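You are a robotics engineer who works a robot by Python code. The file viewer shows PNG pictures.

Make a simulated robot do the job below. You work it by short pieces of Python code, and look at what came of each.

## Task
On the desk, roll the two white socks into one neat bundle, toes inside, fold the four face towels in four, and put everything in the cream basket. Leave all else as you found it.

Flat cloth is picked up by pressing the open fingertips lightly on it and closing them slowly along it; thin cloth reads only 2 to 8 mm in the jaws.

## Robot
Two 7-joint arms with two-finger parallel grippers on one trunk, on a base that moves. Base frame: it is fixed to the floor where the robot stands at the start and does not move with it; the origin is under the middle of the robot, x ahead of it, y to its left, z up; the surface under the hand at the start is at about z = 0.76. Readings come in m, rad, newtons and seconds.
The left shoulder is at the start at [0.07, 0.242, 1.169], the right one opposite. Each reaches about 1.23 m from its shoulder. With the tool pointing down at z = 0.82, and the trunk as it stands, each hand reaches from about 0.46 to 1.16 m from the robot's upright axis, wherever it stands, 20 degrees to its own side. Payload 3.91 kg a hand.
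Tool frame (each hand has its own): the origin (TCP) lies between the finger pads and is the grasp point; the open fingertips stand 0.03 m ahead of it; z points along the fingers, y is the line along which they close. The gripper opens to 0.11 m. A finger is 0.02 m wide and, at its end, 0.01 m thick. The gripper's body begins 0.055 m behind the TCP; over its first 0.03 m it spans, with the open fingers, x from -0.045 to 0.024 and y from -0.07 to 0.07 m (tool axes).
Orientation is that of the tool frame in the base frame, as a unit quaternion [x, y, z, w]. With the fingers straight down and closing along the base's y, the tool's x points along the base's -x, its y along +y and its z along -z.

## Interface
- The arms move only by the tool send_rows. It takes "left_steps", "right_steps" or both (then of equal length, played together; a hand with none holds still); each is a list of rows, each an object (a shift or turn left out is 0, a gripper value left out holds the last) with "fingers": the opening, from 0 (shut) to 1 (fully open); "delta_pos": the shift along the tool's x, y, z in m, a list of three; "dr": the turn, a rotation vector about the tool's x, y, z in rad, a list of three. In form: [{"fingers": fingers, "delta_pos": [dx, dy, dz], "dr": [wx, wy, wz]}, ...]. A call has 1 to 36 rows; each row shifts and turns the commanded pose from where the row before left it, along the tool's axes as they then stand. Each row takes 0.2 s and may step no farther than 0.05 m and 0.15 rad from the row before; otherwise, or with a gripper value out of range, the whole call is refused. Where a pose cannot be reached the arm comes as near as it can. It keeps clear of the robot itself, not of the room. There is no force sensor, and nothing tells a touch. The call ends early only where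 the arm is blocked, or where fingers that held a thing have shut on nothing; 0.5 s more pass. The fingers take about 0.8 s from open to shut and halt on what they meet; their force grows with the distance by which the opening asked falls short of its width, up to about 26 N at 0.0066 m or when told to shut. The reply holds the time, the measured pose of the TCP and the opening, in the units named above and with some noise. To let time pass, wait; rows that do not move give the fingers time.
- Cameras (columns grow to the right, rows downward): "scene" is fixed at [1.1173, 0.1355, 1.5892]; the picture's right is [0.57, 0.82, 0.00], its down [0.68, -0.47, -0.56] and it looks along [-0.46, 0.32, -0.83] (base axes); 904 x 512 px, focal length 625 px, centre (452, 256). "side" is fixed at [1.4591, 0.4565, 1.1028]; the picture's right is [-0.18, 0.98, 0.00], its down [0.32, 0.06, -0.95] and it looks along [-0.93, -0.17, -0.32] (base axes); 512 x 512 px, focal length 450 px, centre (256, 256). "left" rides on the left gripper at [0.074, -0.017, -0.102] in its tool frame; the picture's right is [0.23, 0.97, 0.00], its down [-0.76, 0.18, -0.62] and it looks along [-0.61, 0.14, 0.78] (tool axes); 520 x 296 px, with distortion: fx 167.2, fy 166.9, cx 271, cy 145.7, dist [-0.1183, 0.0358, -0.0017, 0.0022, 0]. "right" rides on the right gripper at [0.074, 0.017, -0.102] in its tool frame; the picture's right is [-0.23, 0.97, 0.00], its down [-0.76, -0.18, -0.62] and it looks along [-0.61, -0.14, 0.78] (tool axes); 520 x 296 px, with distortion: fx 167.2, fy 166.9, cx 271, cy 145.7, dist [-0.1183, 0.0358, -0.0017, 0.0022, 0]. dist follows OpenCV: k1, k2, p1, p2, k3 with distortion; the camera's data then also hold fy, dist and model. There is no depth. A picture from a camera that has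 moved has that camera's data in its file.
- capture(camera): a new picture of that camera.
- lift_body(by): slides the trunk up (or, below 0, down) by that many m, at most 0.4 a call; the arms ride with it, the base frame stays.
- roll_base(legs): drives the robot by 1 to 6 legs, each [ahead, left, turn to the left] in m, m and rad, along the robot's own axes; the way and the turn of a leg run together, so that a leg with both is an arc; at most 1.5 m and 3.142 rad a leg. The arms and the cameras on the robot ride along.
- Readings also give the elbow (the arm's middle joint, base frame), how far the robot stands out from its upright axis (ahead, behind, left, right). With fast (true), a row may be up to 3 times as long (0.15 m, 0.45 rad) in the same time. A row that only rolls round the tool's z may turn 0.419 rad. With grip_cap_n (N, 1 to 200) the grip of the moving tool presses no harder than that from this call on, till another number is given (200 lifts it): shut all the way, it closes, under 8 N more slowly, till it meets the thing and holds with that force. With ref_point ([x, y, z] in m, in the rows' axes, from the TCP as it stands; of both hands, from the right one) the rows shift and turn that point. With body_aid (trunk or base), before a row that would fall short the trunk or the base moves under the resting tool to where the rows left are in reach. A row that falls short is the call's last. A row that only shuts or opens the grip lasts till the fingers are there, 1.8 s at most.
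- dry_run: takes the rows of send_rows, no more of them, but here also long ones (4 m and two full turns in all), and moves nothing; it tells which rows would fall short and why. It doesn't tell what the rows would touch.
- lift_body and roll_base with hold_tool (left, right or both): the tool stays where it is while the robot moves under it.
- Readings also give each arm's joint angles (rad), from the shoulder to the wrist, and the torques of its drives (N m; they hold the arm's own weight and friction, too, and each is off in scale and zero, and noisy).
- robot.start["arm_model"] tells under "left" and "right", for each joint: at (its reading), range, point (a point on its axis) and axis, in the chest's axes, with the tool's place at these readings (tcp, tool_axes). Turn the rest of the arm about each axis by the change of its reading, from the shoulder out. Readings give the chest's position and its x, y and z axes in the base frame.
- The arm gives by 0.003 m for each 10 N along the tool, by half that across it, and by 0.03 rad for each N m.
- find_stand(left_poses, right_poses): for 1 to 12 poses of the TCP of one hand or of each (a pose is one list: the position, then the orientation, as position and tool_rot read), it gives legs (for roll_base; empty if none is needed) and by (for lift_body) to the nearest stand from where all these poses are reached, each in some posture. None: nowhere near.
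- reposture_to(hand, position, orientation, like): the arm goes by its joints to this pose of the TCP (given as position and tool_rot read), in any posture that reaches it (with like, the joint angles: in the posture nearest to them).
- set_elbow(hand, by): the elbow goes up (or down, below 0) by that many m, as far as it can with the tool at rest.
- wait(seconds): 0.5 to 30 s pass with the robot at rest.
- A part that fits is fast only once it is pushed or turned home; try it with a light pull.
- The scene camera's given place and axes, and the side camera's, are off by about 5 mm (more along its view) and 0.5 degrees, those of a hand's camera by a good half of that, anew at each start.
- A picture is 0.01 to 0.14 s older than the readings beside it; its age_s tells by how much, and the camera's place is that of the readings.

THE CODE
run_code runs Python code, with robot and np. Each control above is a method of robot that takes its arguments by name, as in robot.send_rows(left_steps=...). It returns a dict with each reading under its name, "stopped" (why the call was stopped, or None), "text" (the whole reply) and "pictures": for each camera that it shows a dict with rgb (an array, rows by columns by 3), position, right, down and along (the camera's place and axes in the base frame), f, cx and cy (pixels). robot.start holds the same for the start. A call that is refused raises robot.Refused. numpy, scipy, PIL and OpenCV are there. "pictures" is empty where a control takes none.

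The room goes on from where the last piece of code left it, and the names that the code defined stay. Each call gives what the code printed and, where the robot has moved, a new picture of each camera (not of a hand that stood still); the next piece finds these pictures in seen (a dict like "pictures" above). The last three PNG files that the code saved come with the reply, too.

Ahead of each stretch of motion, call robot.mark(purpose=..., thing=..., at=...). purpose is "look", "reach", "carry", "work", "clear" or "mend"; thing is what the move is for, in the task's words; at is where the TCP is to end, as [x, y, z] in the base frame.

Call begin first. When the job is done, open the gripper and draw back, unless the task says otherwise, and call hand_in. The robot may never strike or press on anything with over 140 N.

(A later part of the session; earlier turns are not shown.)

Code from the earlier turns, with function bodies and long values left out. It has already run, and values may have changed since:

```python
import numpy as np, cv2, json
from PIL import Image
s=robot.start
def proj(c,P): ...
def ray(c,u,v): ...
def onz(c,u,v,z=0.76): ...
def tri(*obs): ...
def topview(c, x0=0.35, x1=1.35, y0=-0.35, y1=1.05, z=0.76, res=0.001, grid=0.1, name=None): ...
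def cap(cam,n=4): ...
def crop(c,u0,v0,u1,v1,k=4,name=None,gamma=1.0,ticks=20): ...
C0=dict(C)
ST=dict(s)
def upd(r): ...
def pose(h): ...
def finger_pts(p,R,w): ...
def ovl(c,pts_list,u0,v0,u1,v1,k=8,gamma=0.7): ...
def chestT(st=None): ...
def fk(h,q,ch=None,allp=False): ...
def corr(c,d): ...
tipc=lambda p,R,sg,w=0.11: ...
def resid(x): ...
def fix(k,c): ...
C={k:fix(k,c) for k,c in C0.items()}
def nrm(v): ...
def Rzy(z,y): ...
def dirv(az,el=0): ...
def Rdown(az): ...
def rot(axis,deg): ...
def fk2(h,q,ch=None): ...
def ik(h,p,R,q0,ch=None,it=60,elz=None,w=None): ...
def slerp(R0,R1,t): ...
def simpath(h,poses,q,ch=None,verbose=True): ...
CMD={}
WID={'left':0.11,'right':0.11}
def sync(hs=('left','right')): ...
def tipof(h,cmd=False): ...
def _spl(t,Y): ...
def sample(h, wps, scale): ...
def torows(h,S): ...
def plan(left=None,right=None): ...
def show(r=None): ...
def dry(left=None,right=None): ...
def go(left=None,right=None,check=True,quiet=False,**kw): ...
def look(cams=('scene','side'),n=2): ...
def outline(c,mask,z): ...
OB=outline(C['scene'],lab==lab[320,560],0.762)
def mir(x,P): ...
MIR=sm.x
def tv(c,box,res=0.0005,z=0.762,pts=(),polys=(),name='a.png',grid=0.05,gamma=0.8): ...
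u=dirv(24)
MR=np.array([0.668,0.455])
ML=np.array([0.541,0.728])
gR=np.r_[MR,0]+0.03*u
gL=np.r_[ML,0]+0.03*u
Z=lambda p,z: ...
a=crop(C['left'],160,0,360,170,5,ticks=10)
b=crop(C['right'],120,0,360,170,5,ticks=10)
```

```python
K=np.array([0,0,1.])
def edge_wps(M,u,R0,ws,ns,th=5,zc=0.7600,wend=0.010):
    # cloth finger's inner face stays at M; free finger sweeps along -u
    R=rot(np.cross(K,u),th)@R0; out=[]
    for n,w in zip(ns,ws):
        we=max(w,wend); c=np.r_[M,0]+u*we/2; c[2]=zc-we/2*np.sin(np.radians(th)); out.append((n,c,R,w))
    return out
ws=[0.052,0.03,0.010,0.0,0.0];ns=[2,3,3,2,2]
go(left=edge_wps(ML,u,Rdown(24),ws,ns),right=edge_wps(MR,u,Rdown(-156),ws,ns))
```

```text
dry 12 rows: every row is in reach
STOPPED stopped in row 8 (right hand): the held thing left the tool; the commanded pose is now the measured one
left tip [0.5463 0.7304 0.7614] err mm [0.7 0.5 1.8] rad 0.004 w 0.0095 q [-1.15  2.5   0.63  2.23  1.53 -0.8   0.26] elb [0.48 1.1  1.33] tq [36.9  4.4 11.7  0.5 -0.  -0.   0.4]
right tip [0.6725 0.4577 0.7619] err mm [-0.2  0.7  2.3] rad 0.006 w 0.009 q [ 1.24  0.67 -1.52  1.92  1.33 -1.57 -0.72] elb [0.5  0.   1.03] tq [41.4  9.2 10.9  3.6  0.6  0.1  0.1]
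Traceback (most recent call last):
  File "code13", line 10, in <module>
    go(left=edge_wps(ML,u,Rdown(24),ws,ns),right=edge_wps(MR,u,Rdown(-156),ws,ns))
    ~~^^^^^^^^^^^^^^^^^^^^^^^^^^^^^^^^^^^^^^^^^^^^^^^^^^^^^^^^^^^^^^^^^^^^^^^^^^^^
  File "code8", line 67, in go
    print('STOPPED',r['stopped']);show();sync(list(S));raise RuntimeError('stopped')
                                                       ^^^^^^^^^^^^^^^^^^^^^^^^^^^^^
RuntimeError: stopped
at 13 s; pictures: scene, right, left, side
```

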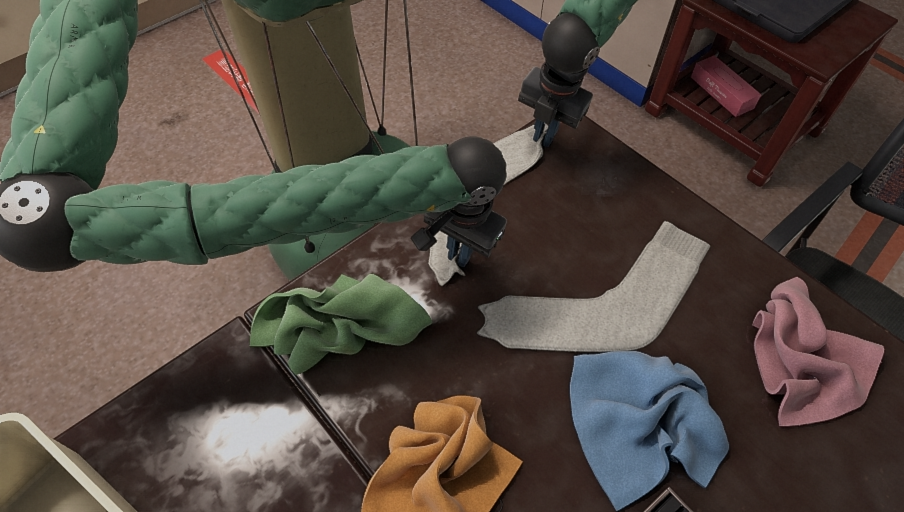

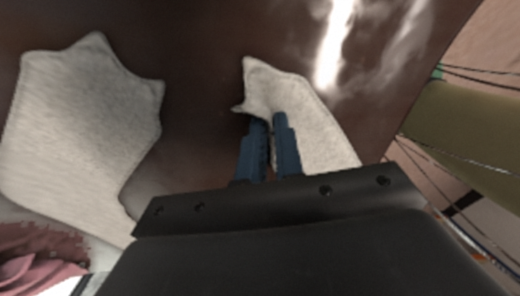

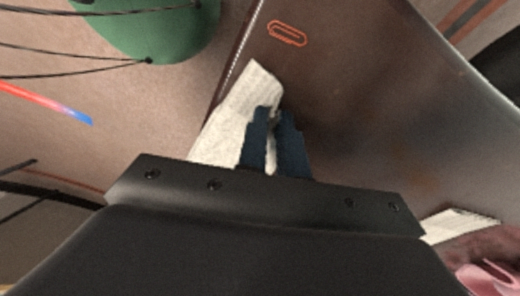

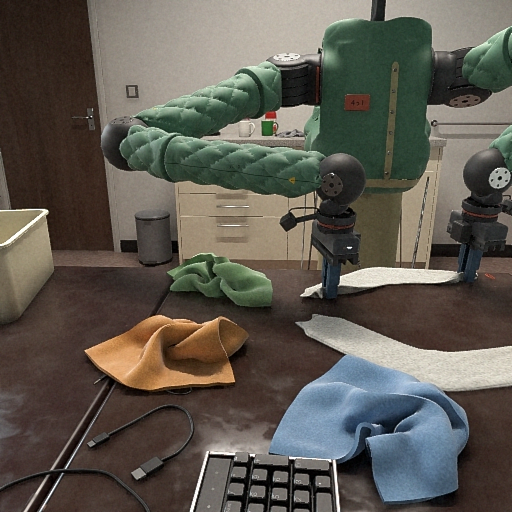

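```python
r=upd(robot.send_rows(left_steps=[{'fingers':0}],right_steps=[{'fingers':0}]));WID['left']=WID['right']=0;print(r['stopped']);show()
look(('left','right','side'),3)
a=crop(C['left'],170,20,350,190,5,ticks=10,gamma=0.7);b=crop(C['right'],190,20,370,190,5,ticks=10,gamma=0.7)
Image.fromarray(np.hstack([a,b])).save('a.png')
crop(C['side'],290,240,512,330,8,'b.png',ticks=10,gamma=0.8)
```

```text
None
left tip [0.5462 0.7307 0.7616] err mm [0.  0.3 0.2] rad 0.004 w 0.0036 q [-1.15  2.5   0.63  2.23  1.54 -0.8   0.25] elb [0.48 1.1  1.33] tq [38.4  6.9 10.8  0.5 -0.2 -0.2  0.4]
right tip [0.672  0.4576 0.7624] err mm [-0.4 -0.1  0.5] rad 0.002 w 0.0034 q [ 1.24  0.67 -1.52  1.92  1.33 -1.57 -0.72] elb [0.5  0.   1.03] tq [40.   8.4 11.2  4.   0.5  0.1  0.1]
at 15 s; pictures: scene, right, left, side, a.png, b.png
```

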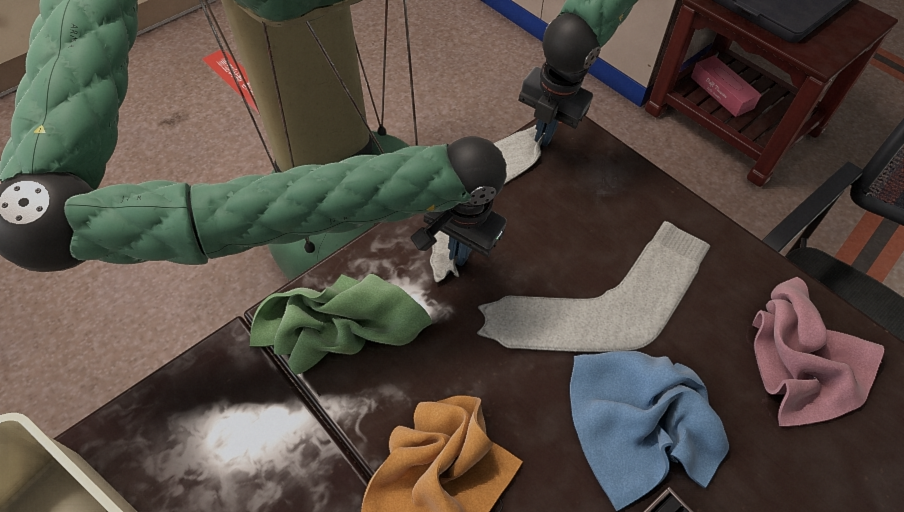

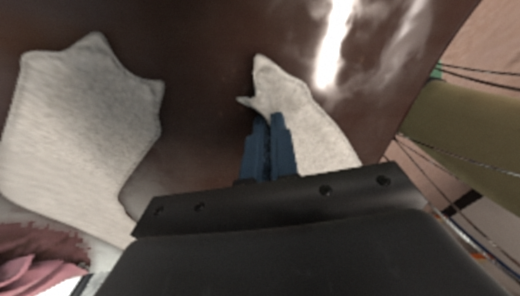

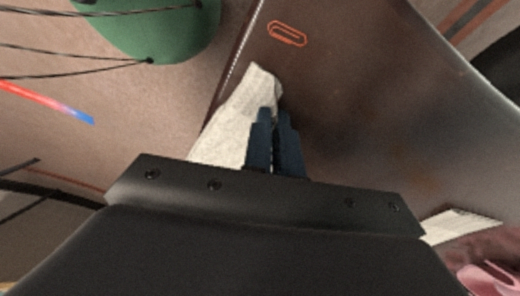

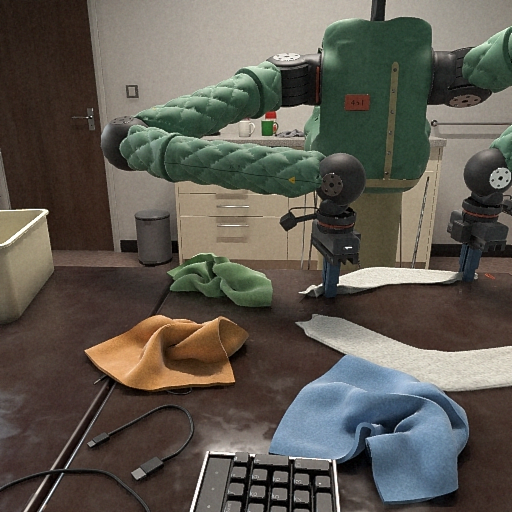

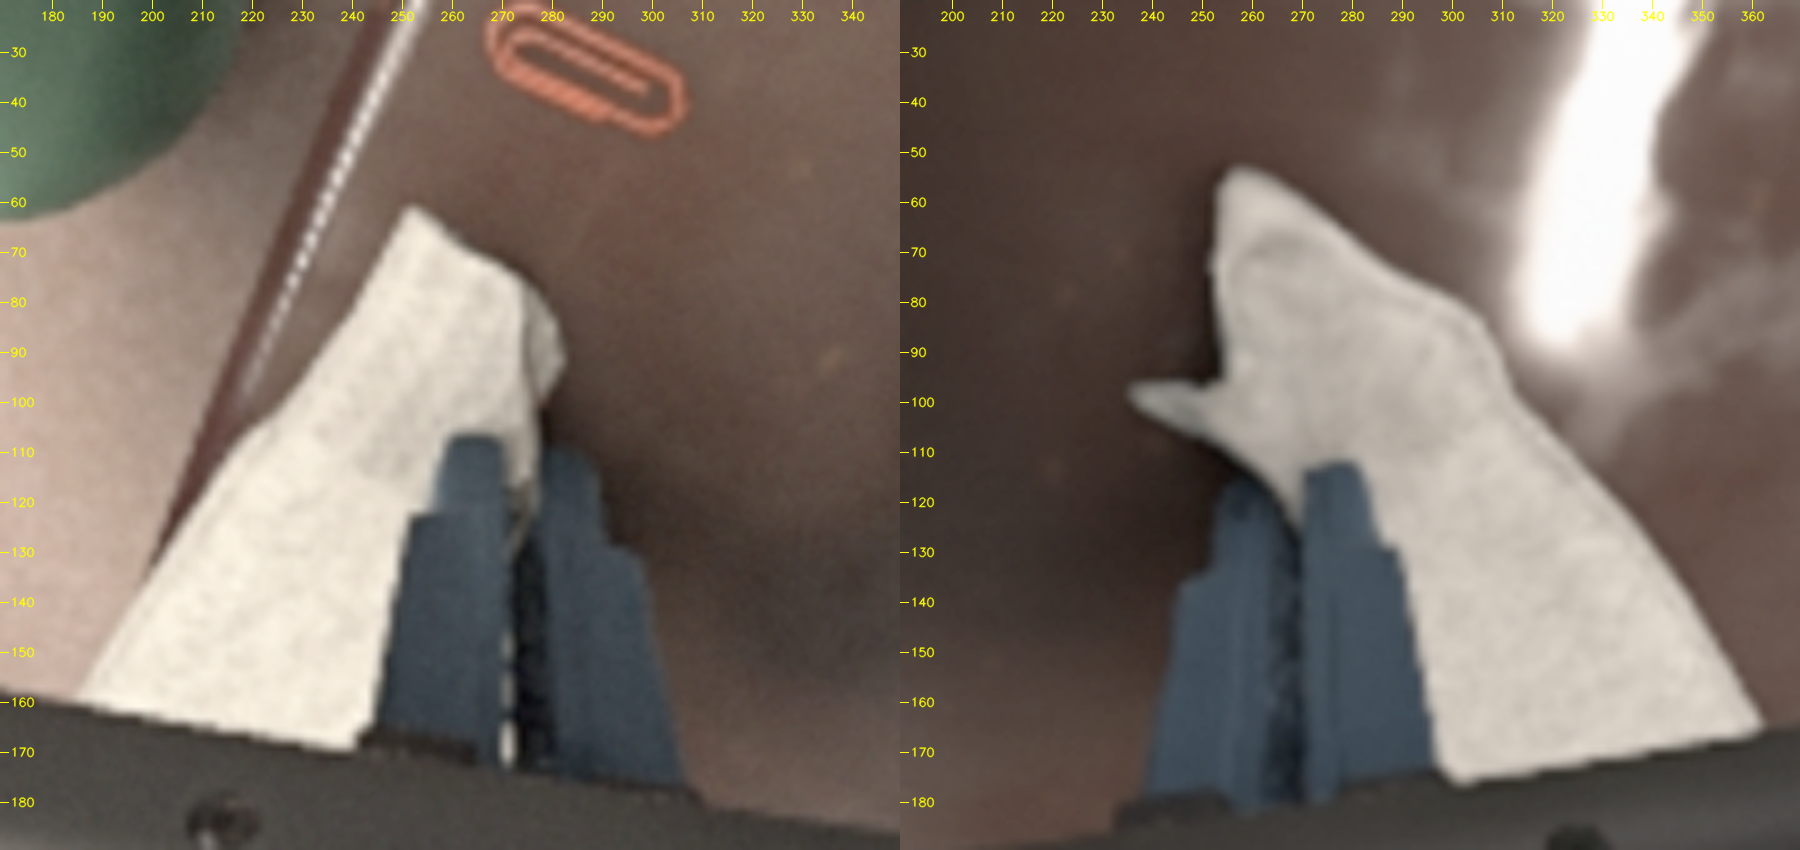

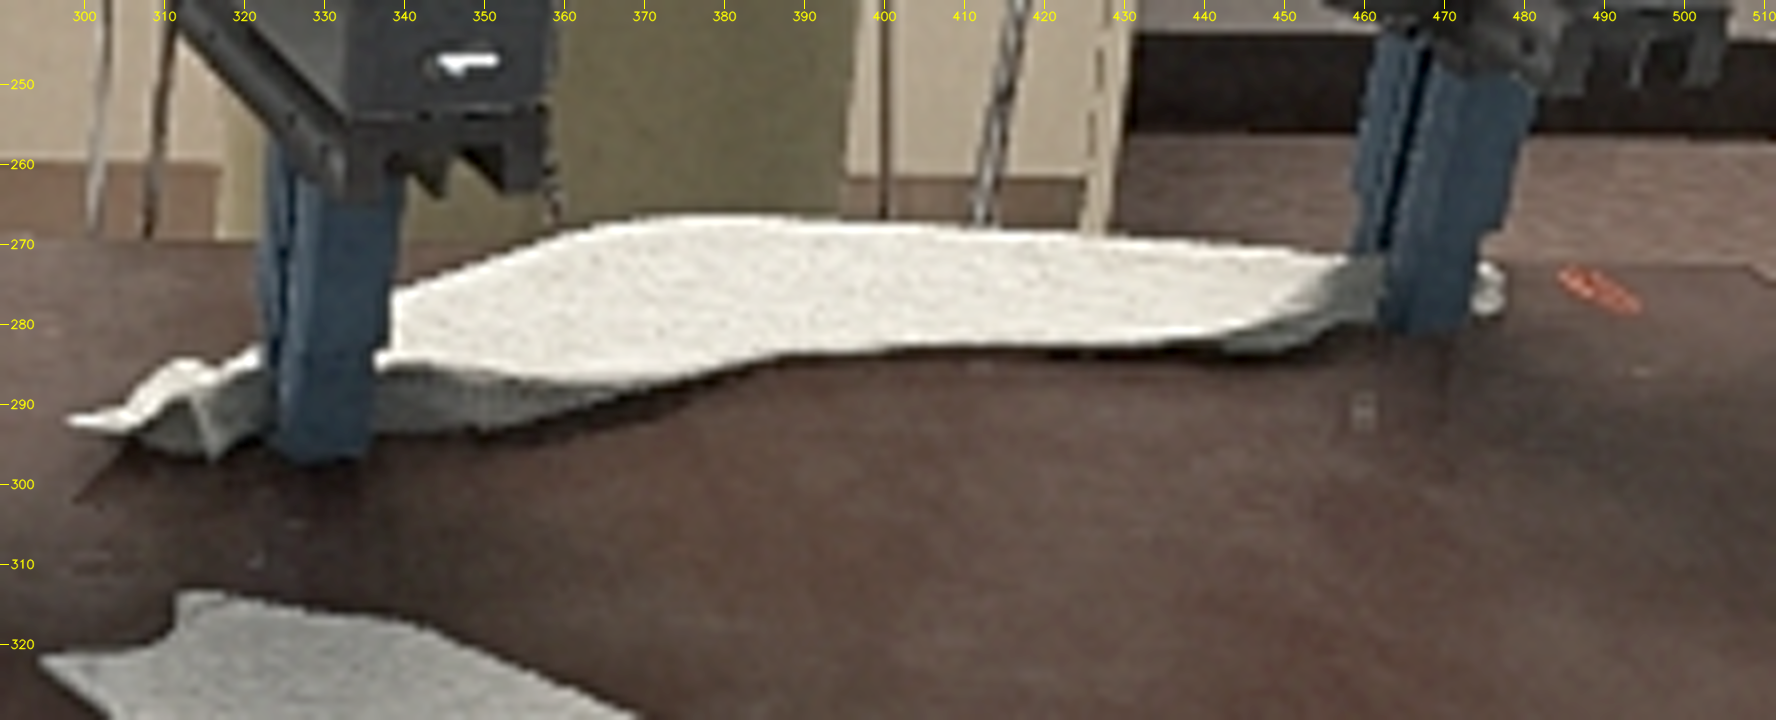

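```python
TR=mir(MIR,MR);TL=mir(MIR,ML);ch_=nrm(np.r_[TL-TR,0]);uB=np.cross(ch_,K);azB=np.degrees(np.arctan2(uB[1],uB[0]));print(TR,TL,azB)
def Rflip(az,tilt,h): return rot(np.cross(K,dirv(az)),tilt)@Rdown(az if h=='left' else az-180)
def bp(h,off,z,inw=0.003):
    T=TL if h=='left' else TR; return Z(T,z)+off*uB+(-inw if h=='left' else inw)*ch_
robot.mark(purpose='carry',thing='white sock',at=list(bp('right',0.10,0.92)))
W={}
for h in('left','right'):
    p0=tipof(h,True);p2=bp(h,0.10,0.905);p1=p0+0.3*(p2-p0);p1[2]=0.875
    W[h]=[(5,p1,Rflip(15,0,h),0),(7,p2,Rflip(azB,-20,h),0)]
go(**W)
```

```text
[0.80736579 0.465346  ] [0.85046495 0.76334006] -8.229675316036984
dry 12 rows: left hand would fall short: row 10, 11, 12 (row 10: joint 1, 2 at its end (1 is at the shoulder); short by 0.007 m and 0.017 rad; another posture of the arm reaches the last pose; with body_aid the robot looks for a place from which the rows are in reach)
Traceback (most recent call last):
  File "code15", line 11, in <module>
    go(**W)
    ~~^^^^^
  File "code8", line 60, in go
    if check and not dry(left,right): raise RuntimeError('not in reach')
                                      ^^^^^^^^^^^^^^^^^^^^^^^^^^^^^^^^^^
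RuntimeError: not in reach
at 15 s; pictures: scene, side
```

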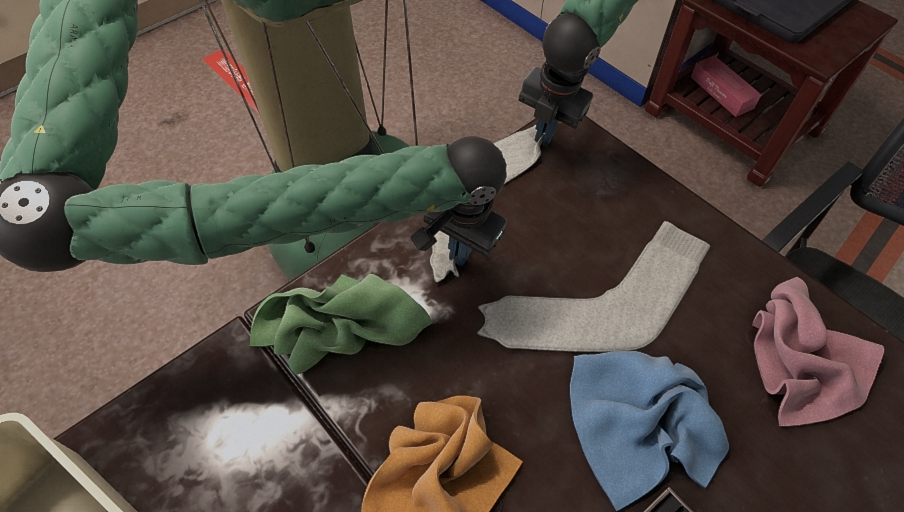

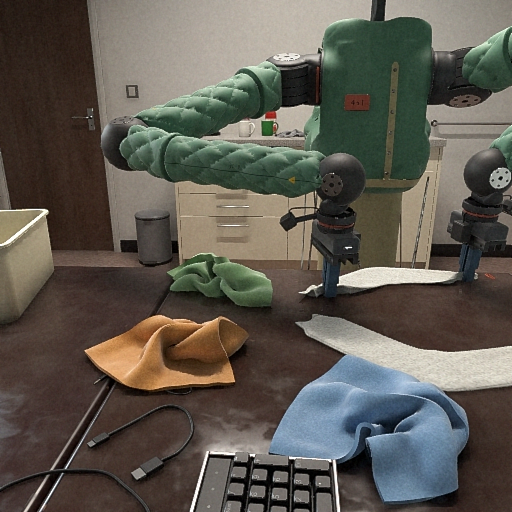

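```python
for off,tilt in((0.10,-45),(0.09,-40),(0.08,-35),(0.07,-45)):
    W={}
    for h in('left','right'):
        p0=tipof(h,True);p2=bp(h,off,0.90);p1=p0+0.3*(p2-p0);p1[2]=0.875
        W[h]=[(5,p1,Rflip(15,-12,h),0),(7,p2,Rflip(azB,tilt,h),0),(6,bp(h,0,0.775),Rflip(azB,-50,h),0)]
    print(off,tilt);dry(**W)
```

```text
0.1 -45
dry 19 rows: left hand would fall short: row 16, 17, 18, 19 (row 16: joint 1, 2 at its end (1 is at the shoulder); short by 0.034 m and 0.017 rad; another posture of the arm reaches the last pose; with body_aid the robot looks for a place from which the rows are in reach)
0.09 -40
dry 19 rows: left hand would fall short: row 16, 17, 18, 19 (row 16: joint 1, 2 at its end (1 is at the shoulder); short by 0.011 m and 0.017 rad; another posture of the arm reaches the last pose; with body_aid the robot looks for a place from which the rows are in reach)
0.08 -35
dry 19 rows: left hand would fall short: row 17, 18, 19 (row 17: joint 1, 2 at its end (1 is at the shoulder); short by 0.031 m and 0.035 rad; another posture of the arm reaches the last pose; with body_aid the robot looks for a place from which the rows are in reach)
0.07 -45
dry 18 rows: left hand would fall short: row 16, 17, 18 (row 16: joint 1, 2 at its end (1 is at the shoulder); short by 0.023 m and 0.017 rad; another posture of the arm reaches the last pose; with body_aid the robot looks for a place from which the rows are in reach)
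at 15 s; pictures: scene, side
```

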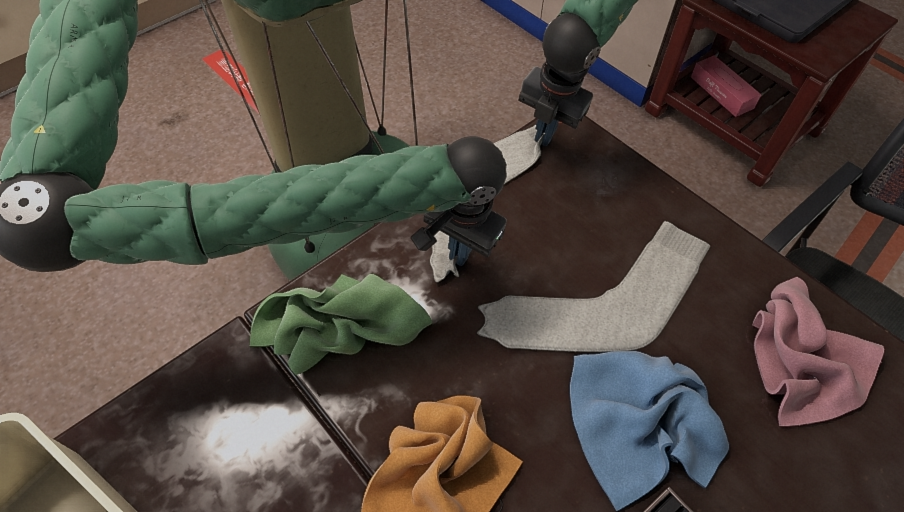

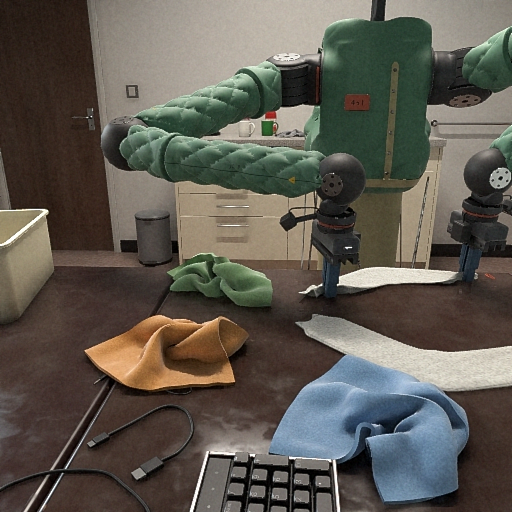

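```python
def simwps(h,wps,ch=None,q=None,every=3):
    S=sample(h,wps,1.0);q=np.array(ST[h+'_joint angles']) if q is None else q;worst=0
    for i,(p,R,w) in enumerate(S):
        q,e,el=ik(h,p,R,q,ch);worst=max(worst,e)
        if every and(i%every==every-1 or i==len(S)-1): print(h,i,np.round(p,2),np.round(q,2),'err %.3f'%e,'elb',np.round(el,2))
    return q,worst
for h in('left','right'): print(h,np.round(fk2(h,ST[h+'_joint angles'])[0]-pose(h)[0],4))
for dz in(0,-0.04,-0.07,-0.10):
    cp,cR=chestT();ch=(cp+[0,0,dz],cR)
    for h in('left','right'):
        p0=tipof(h,True);p2=bp(h,0.10,0.90);p1=p0+0.3*(p2-p0);p1[2]=0.875
        q,w=simwps(h,[(5,p1,Rflip(15,-12,h),0),(7,p2,Rflip(azB,-45,h),0),(6,bp(h,0,0.77),Rflip(azB,-50,h),0)],ch,every=0)
        print(dz,h,np.round(q,2),round(w,4),np.round(fk2(h,q,ch)[2][3],2))
```

```text
left [-0.0006 -0.0085 -0.0008]
right [-0.0125  0.0026 -0.0029]
0 left [-1.15  2.57  0.47  1.95  0.18 -0.66  0.65] 0.0349 [0.5  1.07 1.33]
0 right [ 1.16  0.64 -1.57  1.96  0.29 -1.44  0.02] 0.0 [0.49 0.01 0.98]
-0.04 left [-1.15  2.56  0.53  1.95  0.25 -0.7   0.57] 0.0 [0.5  1.07 1.29]
-0.04 right [ 1.21  0.65 -1.56  1.99  0.34 -1.47  0.01] 0.0 [0.5  0.01 0.97]
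-0.07 left [-1.15  2.48  0.61  1.97  0.35 -0.71  0.41] 0.0 [0.48 1.1  1.25]
-0.07 right [ 1.25  0.66 -1.55  2.01  0.39 -1.5   0.  ] 0.0 [0.5  0.   0.96]
-0.1 left [-1.15  2.42  0.69  1.99  0.44 -0.73  0.27] 0.0 [0.46 1.13 1.22]
-0.1 right [ 1.29  0.66 -1.54  2.03  0.43 -1.52 -0.01] 0.0 [0.51 0.   0.94]
at 15 s; pictures: none, as the robot has not moved
```

```python
LOG=[]
_upd=upd
def upd(r):
    _upd(r)
    if 'left_position' in r: LOG.append(dict(ST))
    return r
LOG+= [dict(s),dict(ST)]
robot.mark(purpose='carry',thing='white sock',at=list(bp('right',0.08,0.96)))
W={}
for h in('left','right'):
    p0=tipof(h,True);p2=bp(h,0.10,0.945);p1=p0+0.3*(p2-p0);p1[2]=0.885
    W[h]=[(5,p1,Rflip(15,-12,h),0),(7,p2,Rflip(azB,-45,h),0)]
go(**W)
```

```text
dry 12 rows: every row is in reach
left tip [0.9491 0.7464 0.9454] err mm [-0.   0.2  0.4] rad 0.007 w 0.0035 q [-1.09  2.53  0.77  1.76  0.93 -0.63 -0.12] elb [0.48 1.08 1.36] tq [46.5  6.4 15.3 -5.7 -0.4  0.3  0.4]
right tip [0.9062 0.4542 0.9461] err mm [-0.6  0.3  1.1] rad 0.004 w 0.0034 q [ 1.37  0.62 -1.43  1.83  0.64 -1.46 -0.2 ] elb [0.52 0.02 1.08] tq [47.1  5.4 13.2  1.2 -0.6  0.5 -0.1]
at 18 s; pictures: scene, right, left, side
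```

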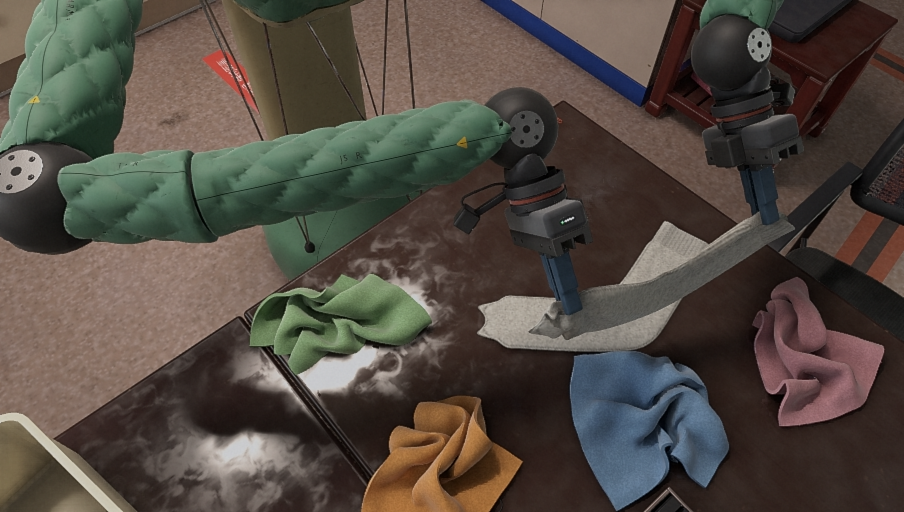

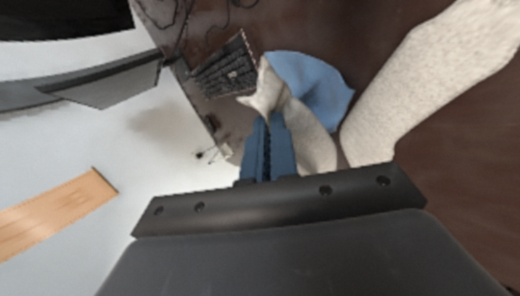

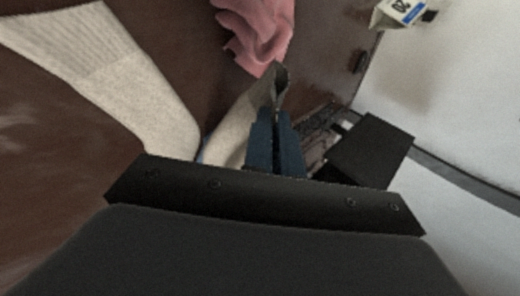

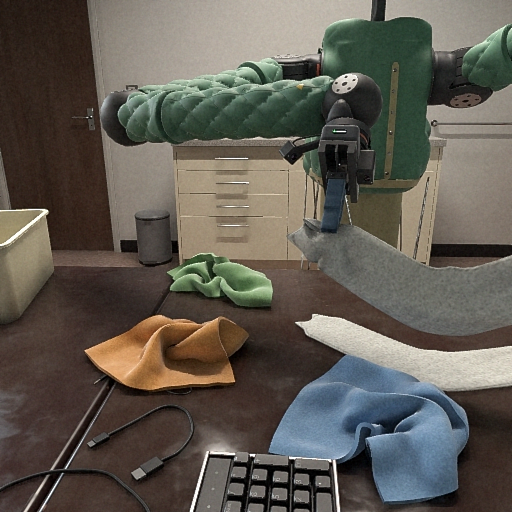

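```python
look(('scene','side','left','right'),2)
c=C['side'];d=ray(c,445,334)
for x in(0.90,0.92,0.94,0.96):
    P=c['position']+d*(x-c['position'][0])/d[0]; print(np.round(P,3),{k:np.round(proj(C[k],P)) for k in('scene','left','right')})
crop(C['scene'],470,170,830,380,4,'a.png',0.8)
Image.fromarray(np.hstack([crop(C['left'],160,40,340,180,5,ticks=10,gamma=0.6),crop(C['right'],210,40,390,180,5,ticks=10,gamma=0.7)])).save('b.png')
```

```text
[0.9   0.611 0.814] {'scene': array([640., 298.]), 'left': array([187., 156.]), 'right': array([354., 163.])}
[0.92  0.606 0.824] {'scene': array([649., 307.]), 'left': array([201., 157.]), 'right': array([340., 161.])}
[0.94  0.6   0.835] {'scene': array([658., 316.]), 'left': array([215., 157.]), 'right': array([327., 159.])}
[0.96  0.595 0.845] {'scene': array([668., 325.]), 'left': array([227., 158.]), 'right': array([314., 158.])}
at 19 s; pictures: a.png, b.png
```

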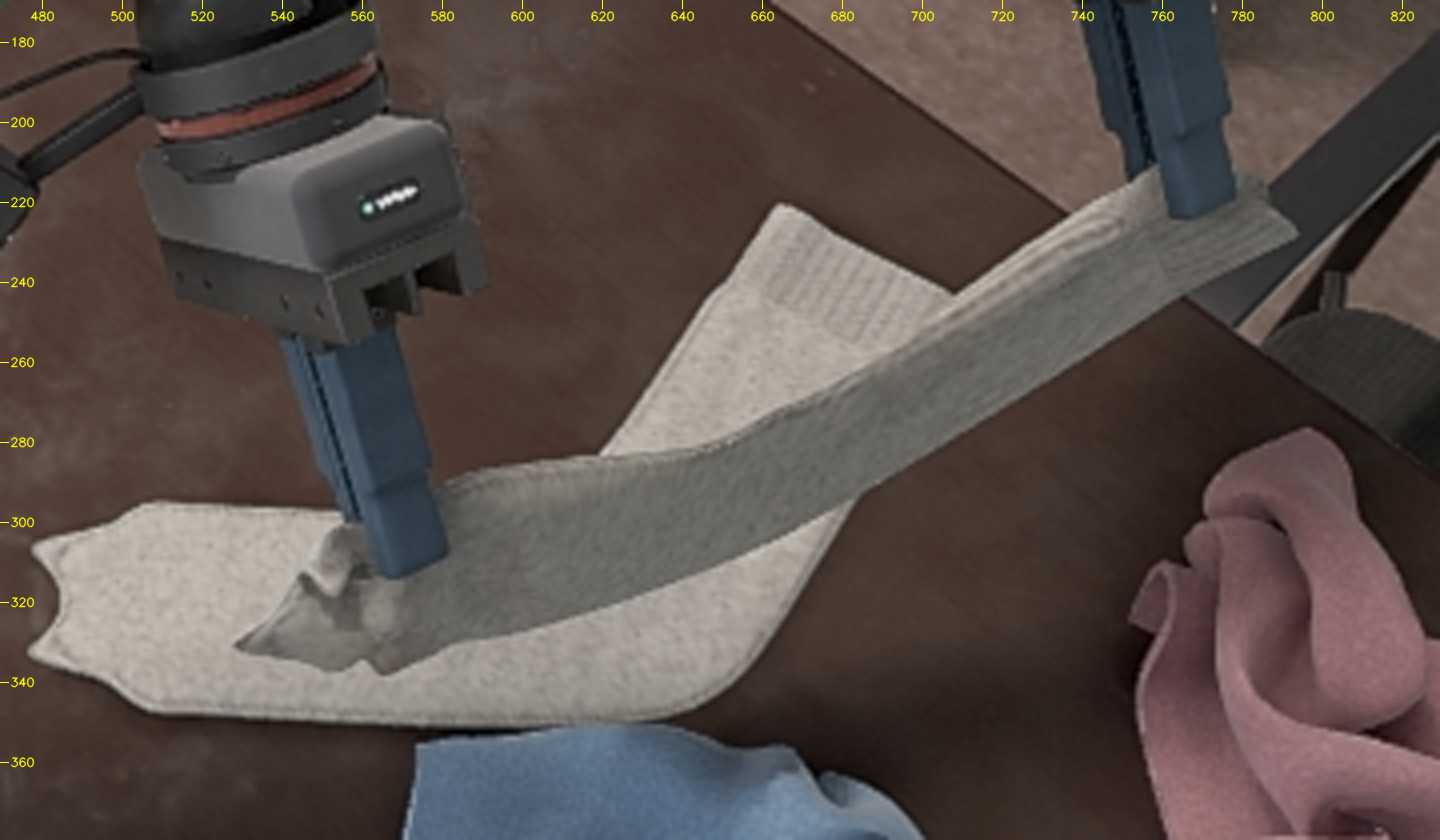

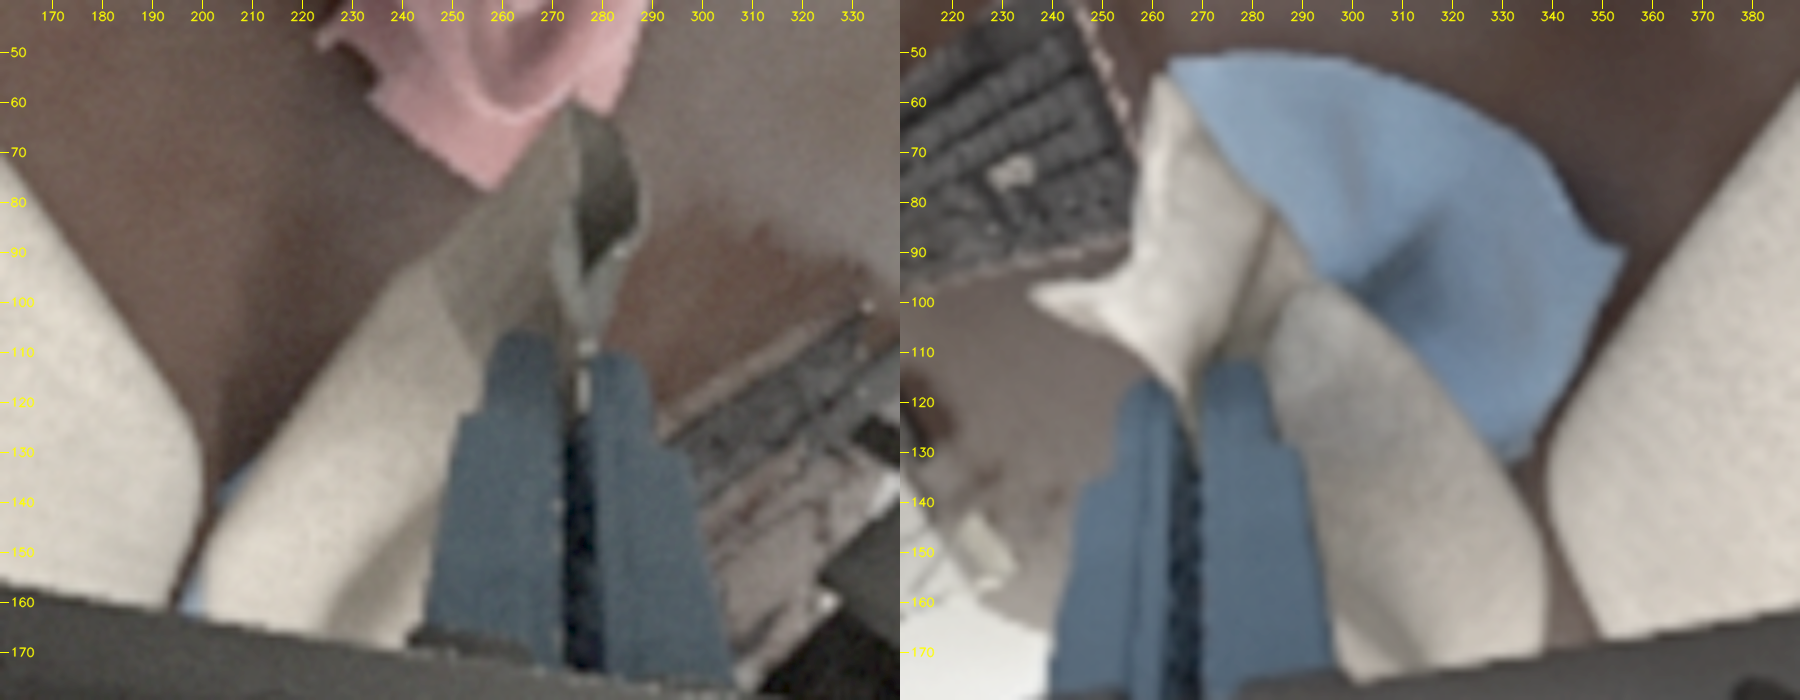

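```python
robot.mark(purpose='carry',thing='white sock',at=list(bp('right',-0.02,0.795)))
r=upd(robot.lift_body(by=-0.05));print(r['stopped']);sync();show()
W={h:[(2,bp(h,0.121,0.886),Rflip(azB,-47,h),0),(2,bp(h,0.10,0.872),None,0),(3,bp(h,0.05,0.833),Rflip(azB,-50,h),0),(4,bp(h,0.002,0.776),Rflip(azB,-52,h),0)] for h in('left','right')}
go(**W)
```

```text
None
left tip [0.9478 0.7463 0.8973] err mm [0. 0. 0.] rad 0.000 w 0.0035 q [-1.09  2.53  0.77  1.77  0.93 -0.63 -0.11] elb [0.48 1.08 1.31] tq [46.2  7.  16.  -6.5 -0.6  0.2  0.2]
right tip [0.9051 0.4539 0.8975] err mm [0. 0. 0.] rad 0.000 w 0.0034 q [ 1.38  0.62 -1.43  1.83  0.65 -1.46 -0.2 ] elb [0.52 0.02 1.03] tq [47.   6.  13.5  1.  -0.6  0.4  0.1]
dry 11 rows: every row is in reach
left tip [0.8519 0.7608 0.7749] err mm [ 0.1  0.9 -1. ] rad 0.011 w 0.0035 q [-1.14  2.54  0.56  1.97  0.25 -0.73  0.54] elb [0.49 1.08 1.28] tq [44.1  6.8 12.4 -2.7 -0.4 -0.6  0.3]
right tip [0.8101 0.4677 0.7745] err mm [ 0.3 -0.4 -1.5] rad 0.005 w 0.0034 q [ 1.2   0.65 -1.55  2.    0.3  -1.49  0.01] elb [0.5  0.01 0.96] tq [40.6  8.2 11.8  4.8 -0.8  0.1  0.1]
at 24 s; pictures: scene, right, left, side
```

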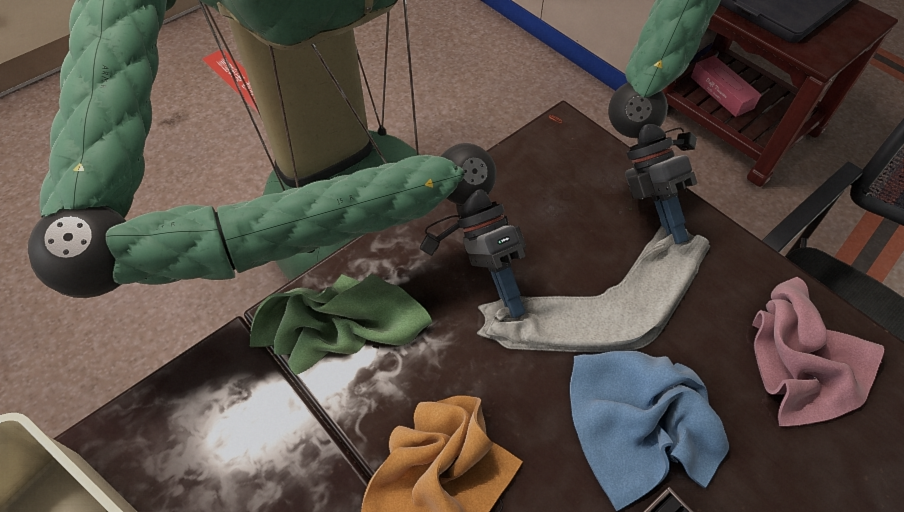

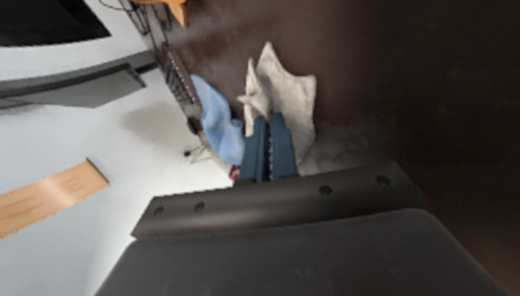

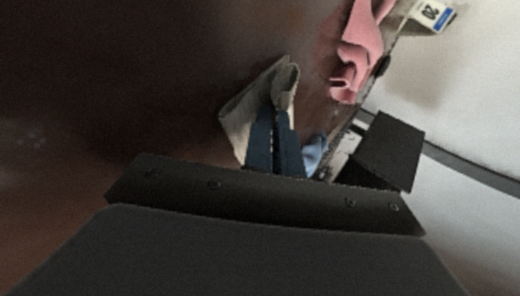

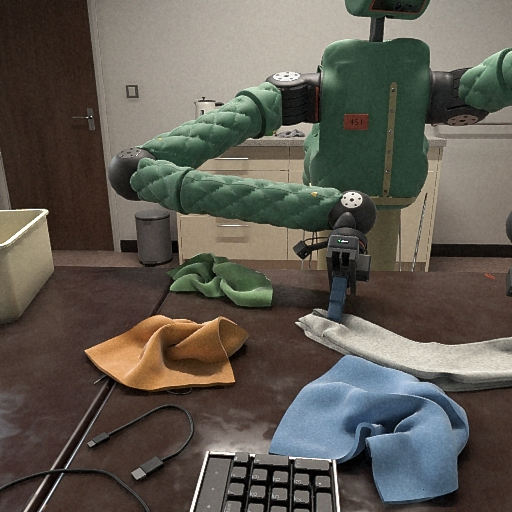

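```python
look(('scene','side'),3)
tv(C['scene'],(0.7,1.0,0.35,0.88),res=0.0004,polys=[OB],z=0.764)
crop(C['side'],280,290,512,410,7,'b.png',ticks=10,gamma=0.8)
```

```text
at 24 s; pictures: a.png, b.png
```

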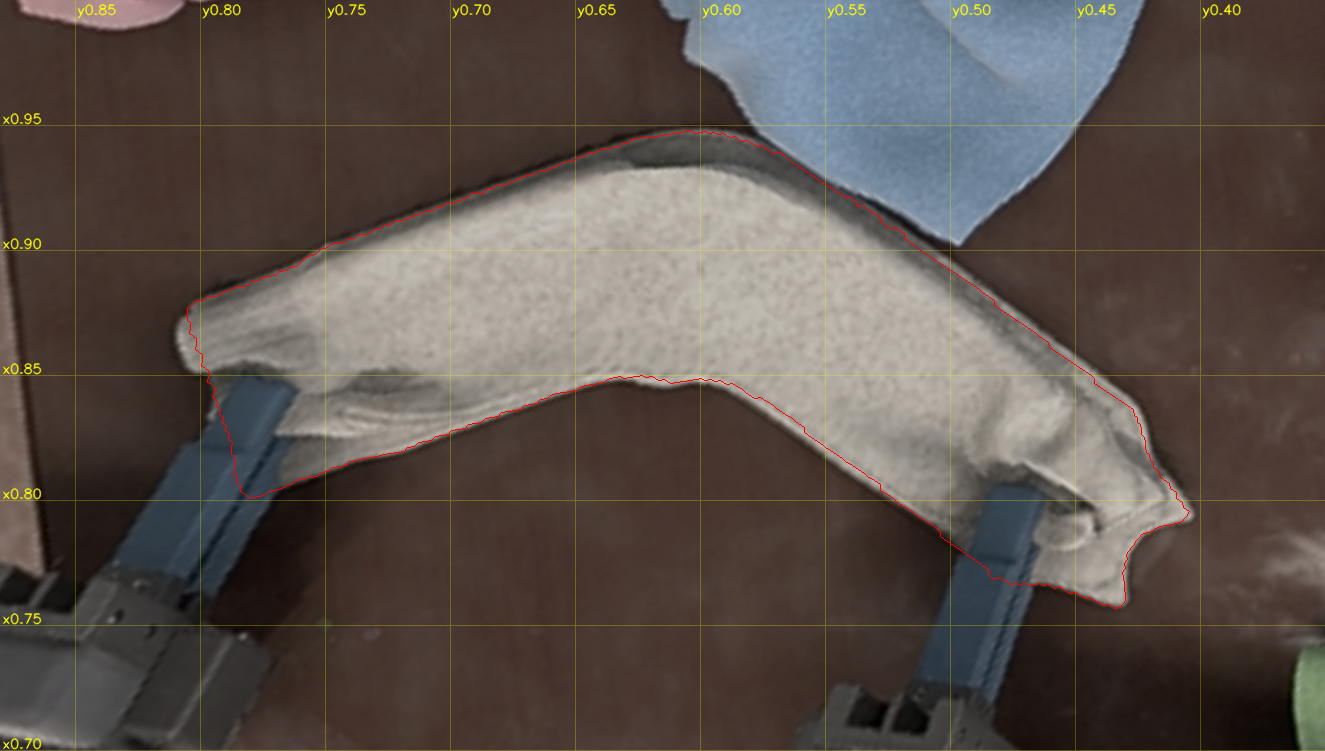

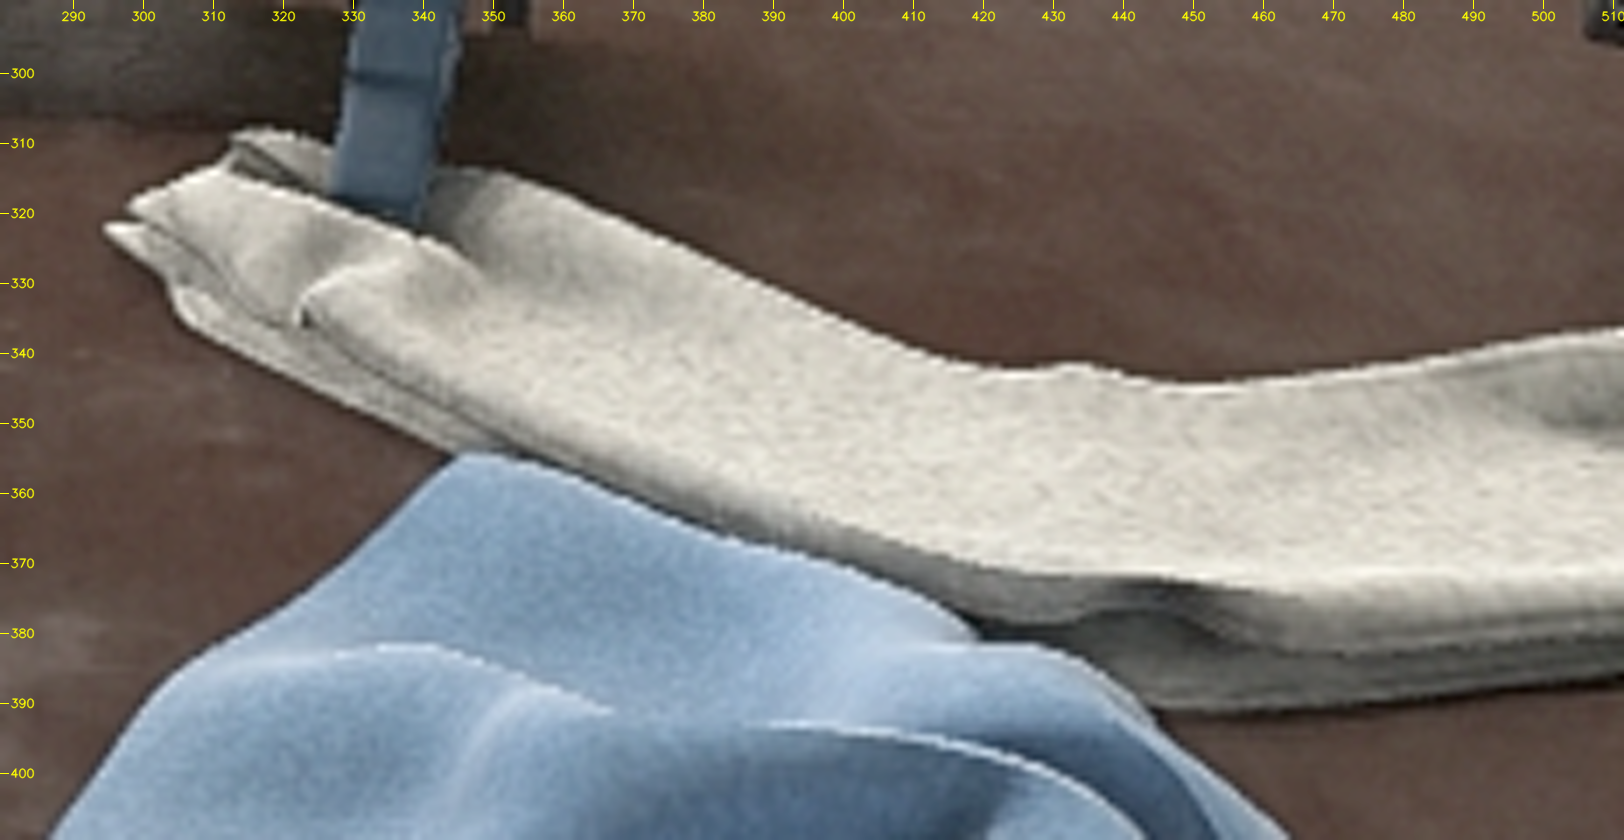

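```python
W={}
for h in('left','right'):
    p,R=CMD[h];t=tipof(h,True);up=R[:,1]*np.sign(R[2,1])
    p1=t+0.016*up;p2=p1-0.045*uB+[0,0,0.012];p3=p2-0.035*uB+[0,0,0.06]
    W[h]=[(3,p1,None,0.036),(3,p2,None,0.045),(3,p3,None,0.06)]
robot.mark(purpose='clear',thing='white sock',at=list(p3))
go(**W)
look(('scene','side'),3)
tv(C['scene'],(0.7,1.0,0.35,0.88),res=0.0004,polys=[OB],z=0.764)
crop(C['side'],280,290,512,410,7,'b.png',ticks=10,gamma=0.8)
```

```text
dry 9 rows: every row is in reach
left tip [0.7831 0.7712 0.8596] err mm [ 0.6  1.3 -1. ] rad 0.010 w 0.0603 q [-0.96  2.44  0.53  2.18  0.34 -0.78  0.46] elb [0.43 1.13 1.34] tq [36.5 10.6 14.5 -2.6 -0.5 -0.3  0.4]
right tip [0.7405 0.4773 0.8594] err mm [ 0.1 -1.  -1.1] rad 0.008 w 0.0603 q [ 1.27  0.67 -1.5   2.2   0.4  -1.67  0.02] elb [0.5  0.   0.99] tq [40.3  6.8 11.1  3.  -0.7  0.2 -0.1]
at 27 s; pictures: scene, right, left, side, a.png, b.png
```

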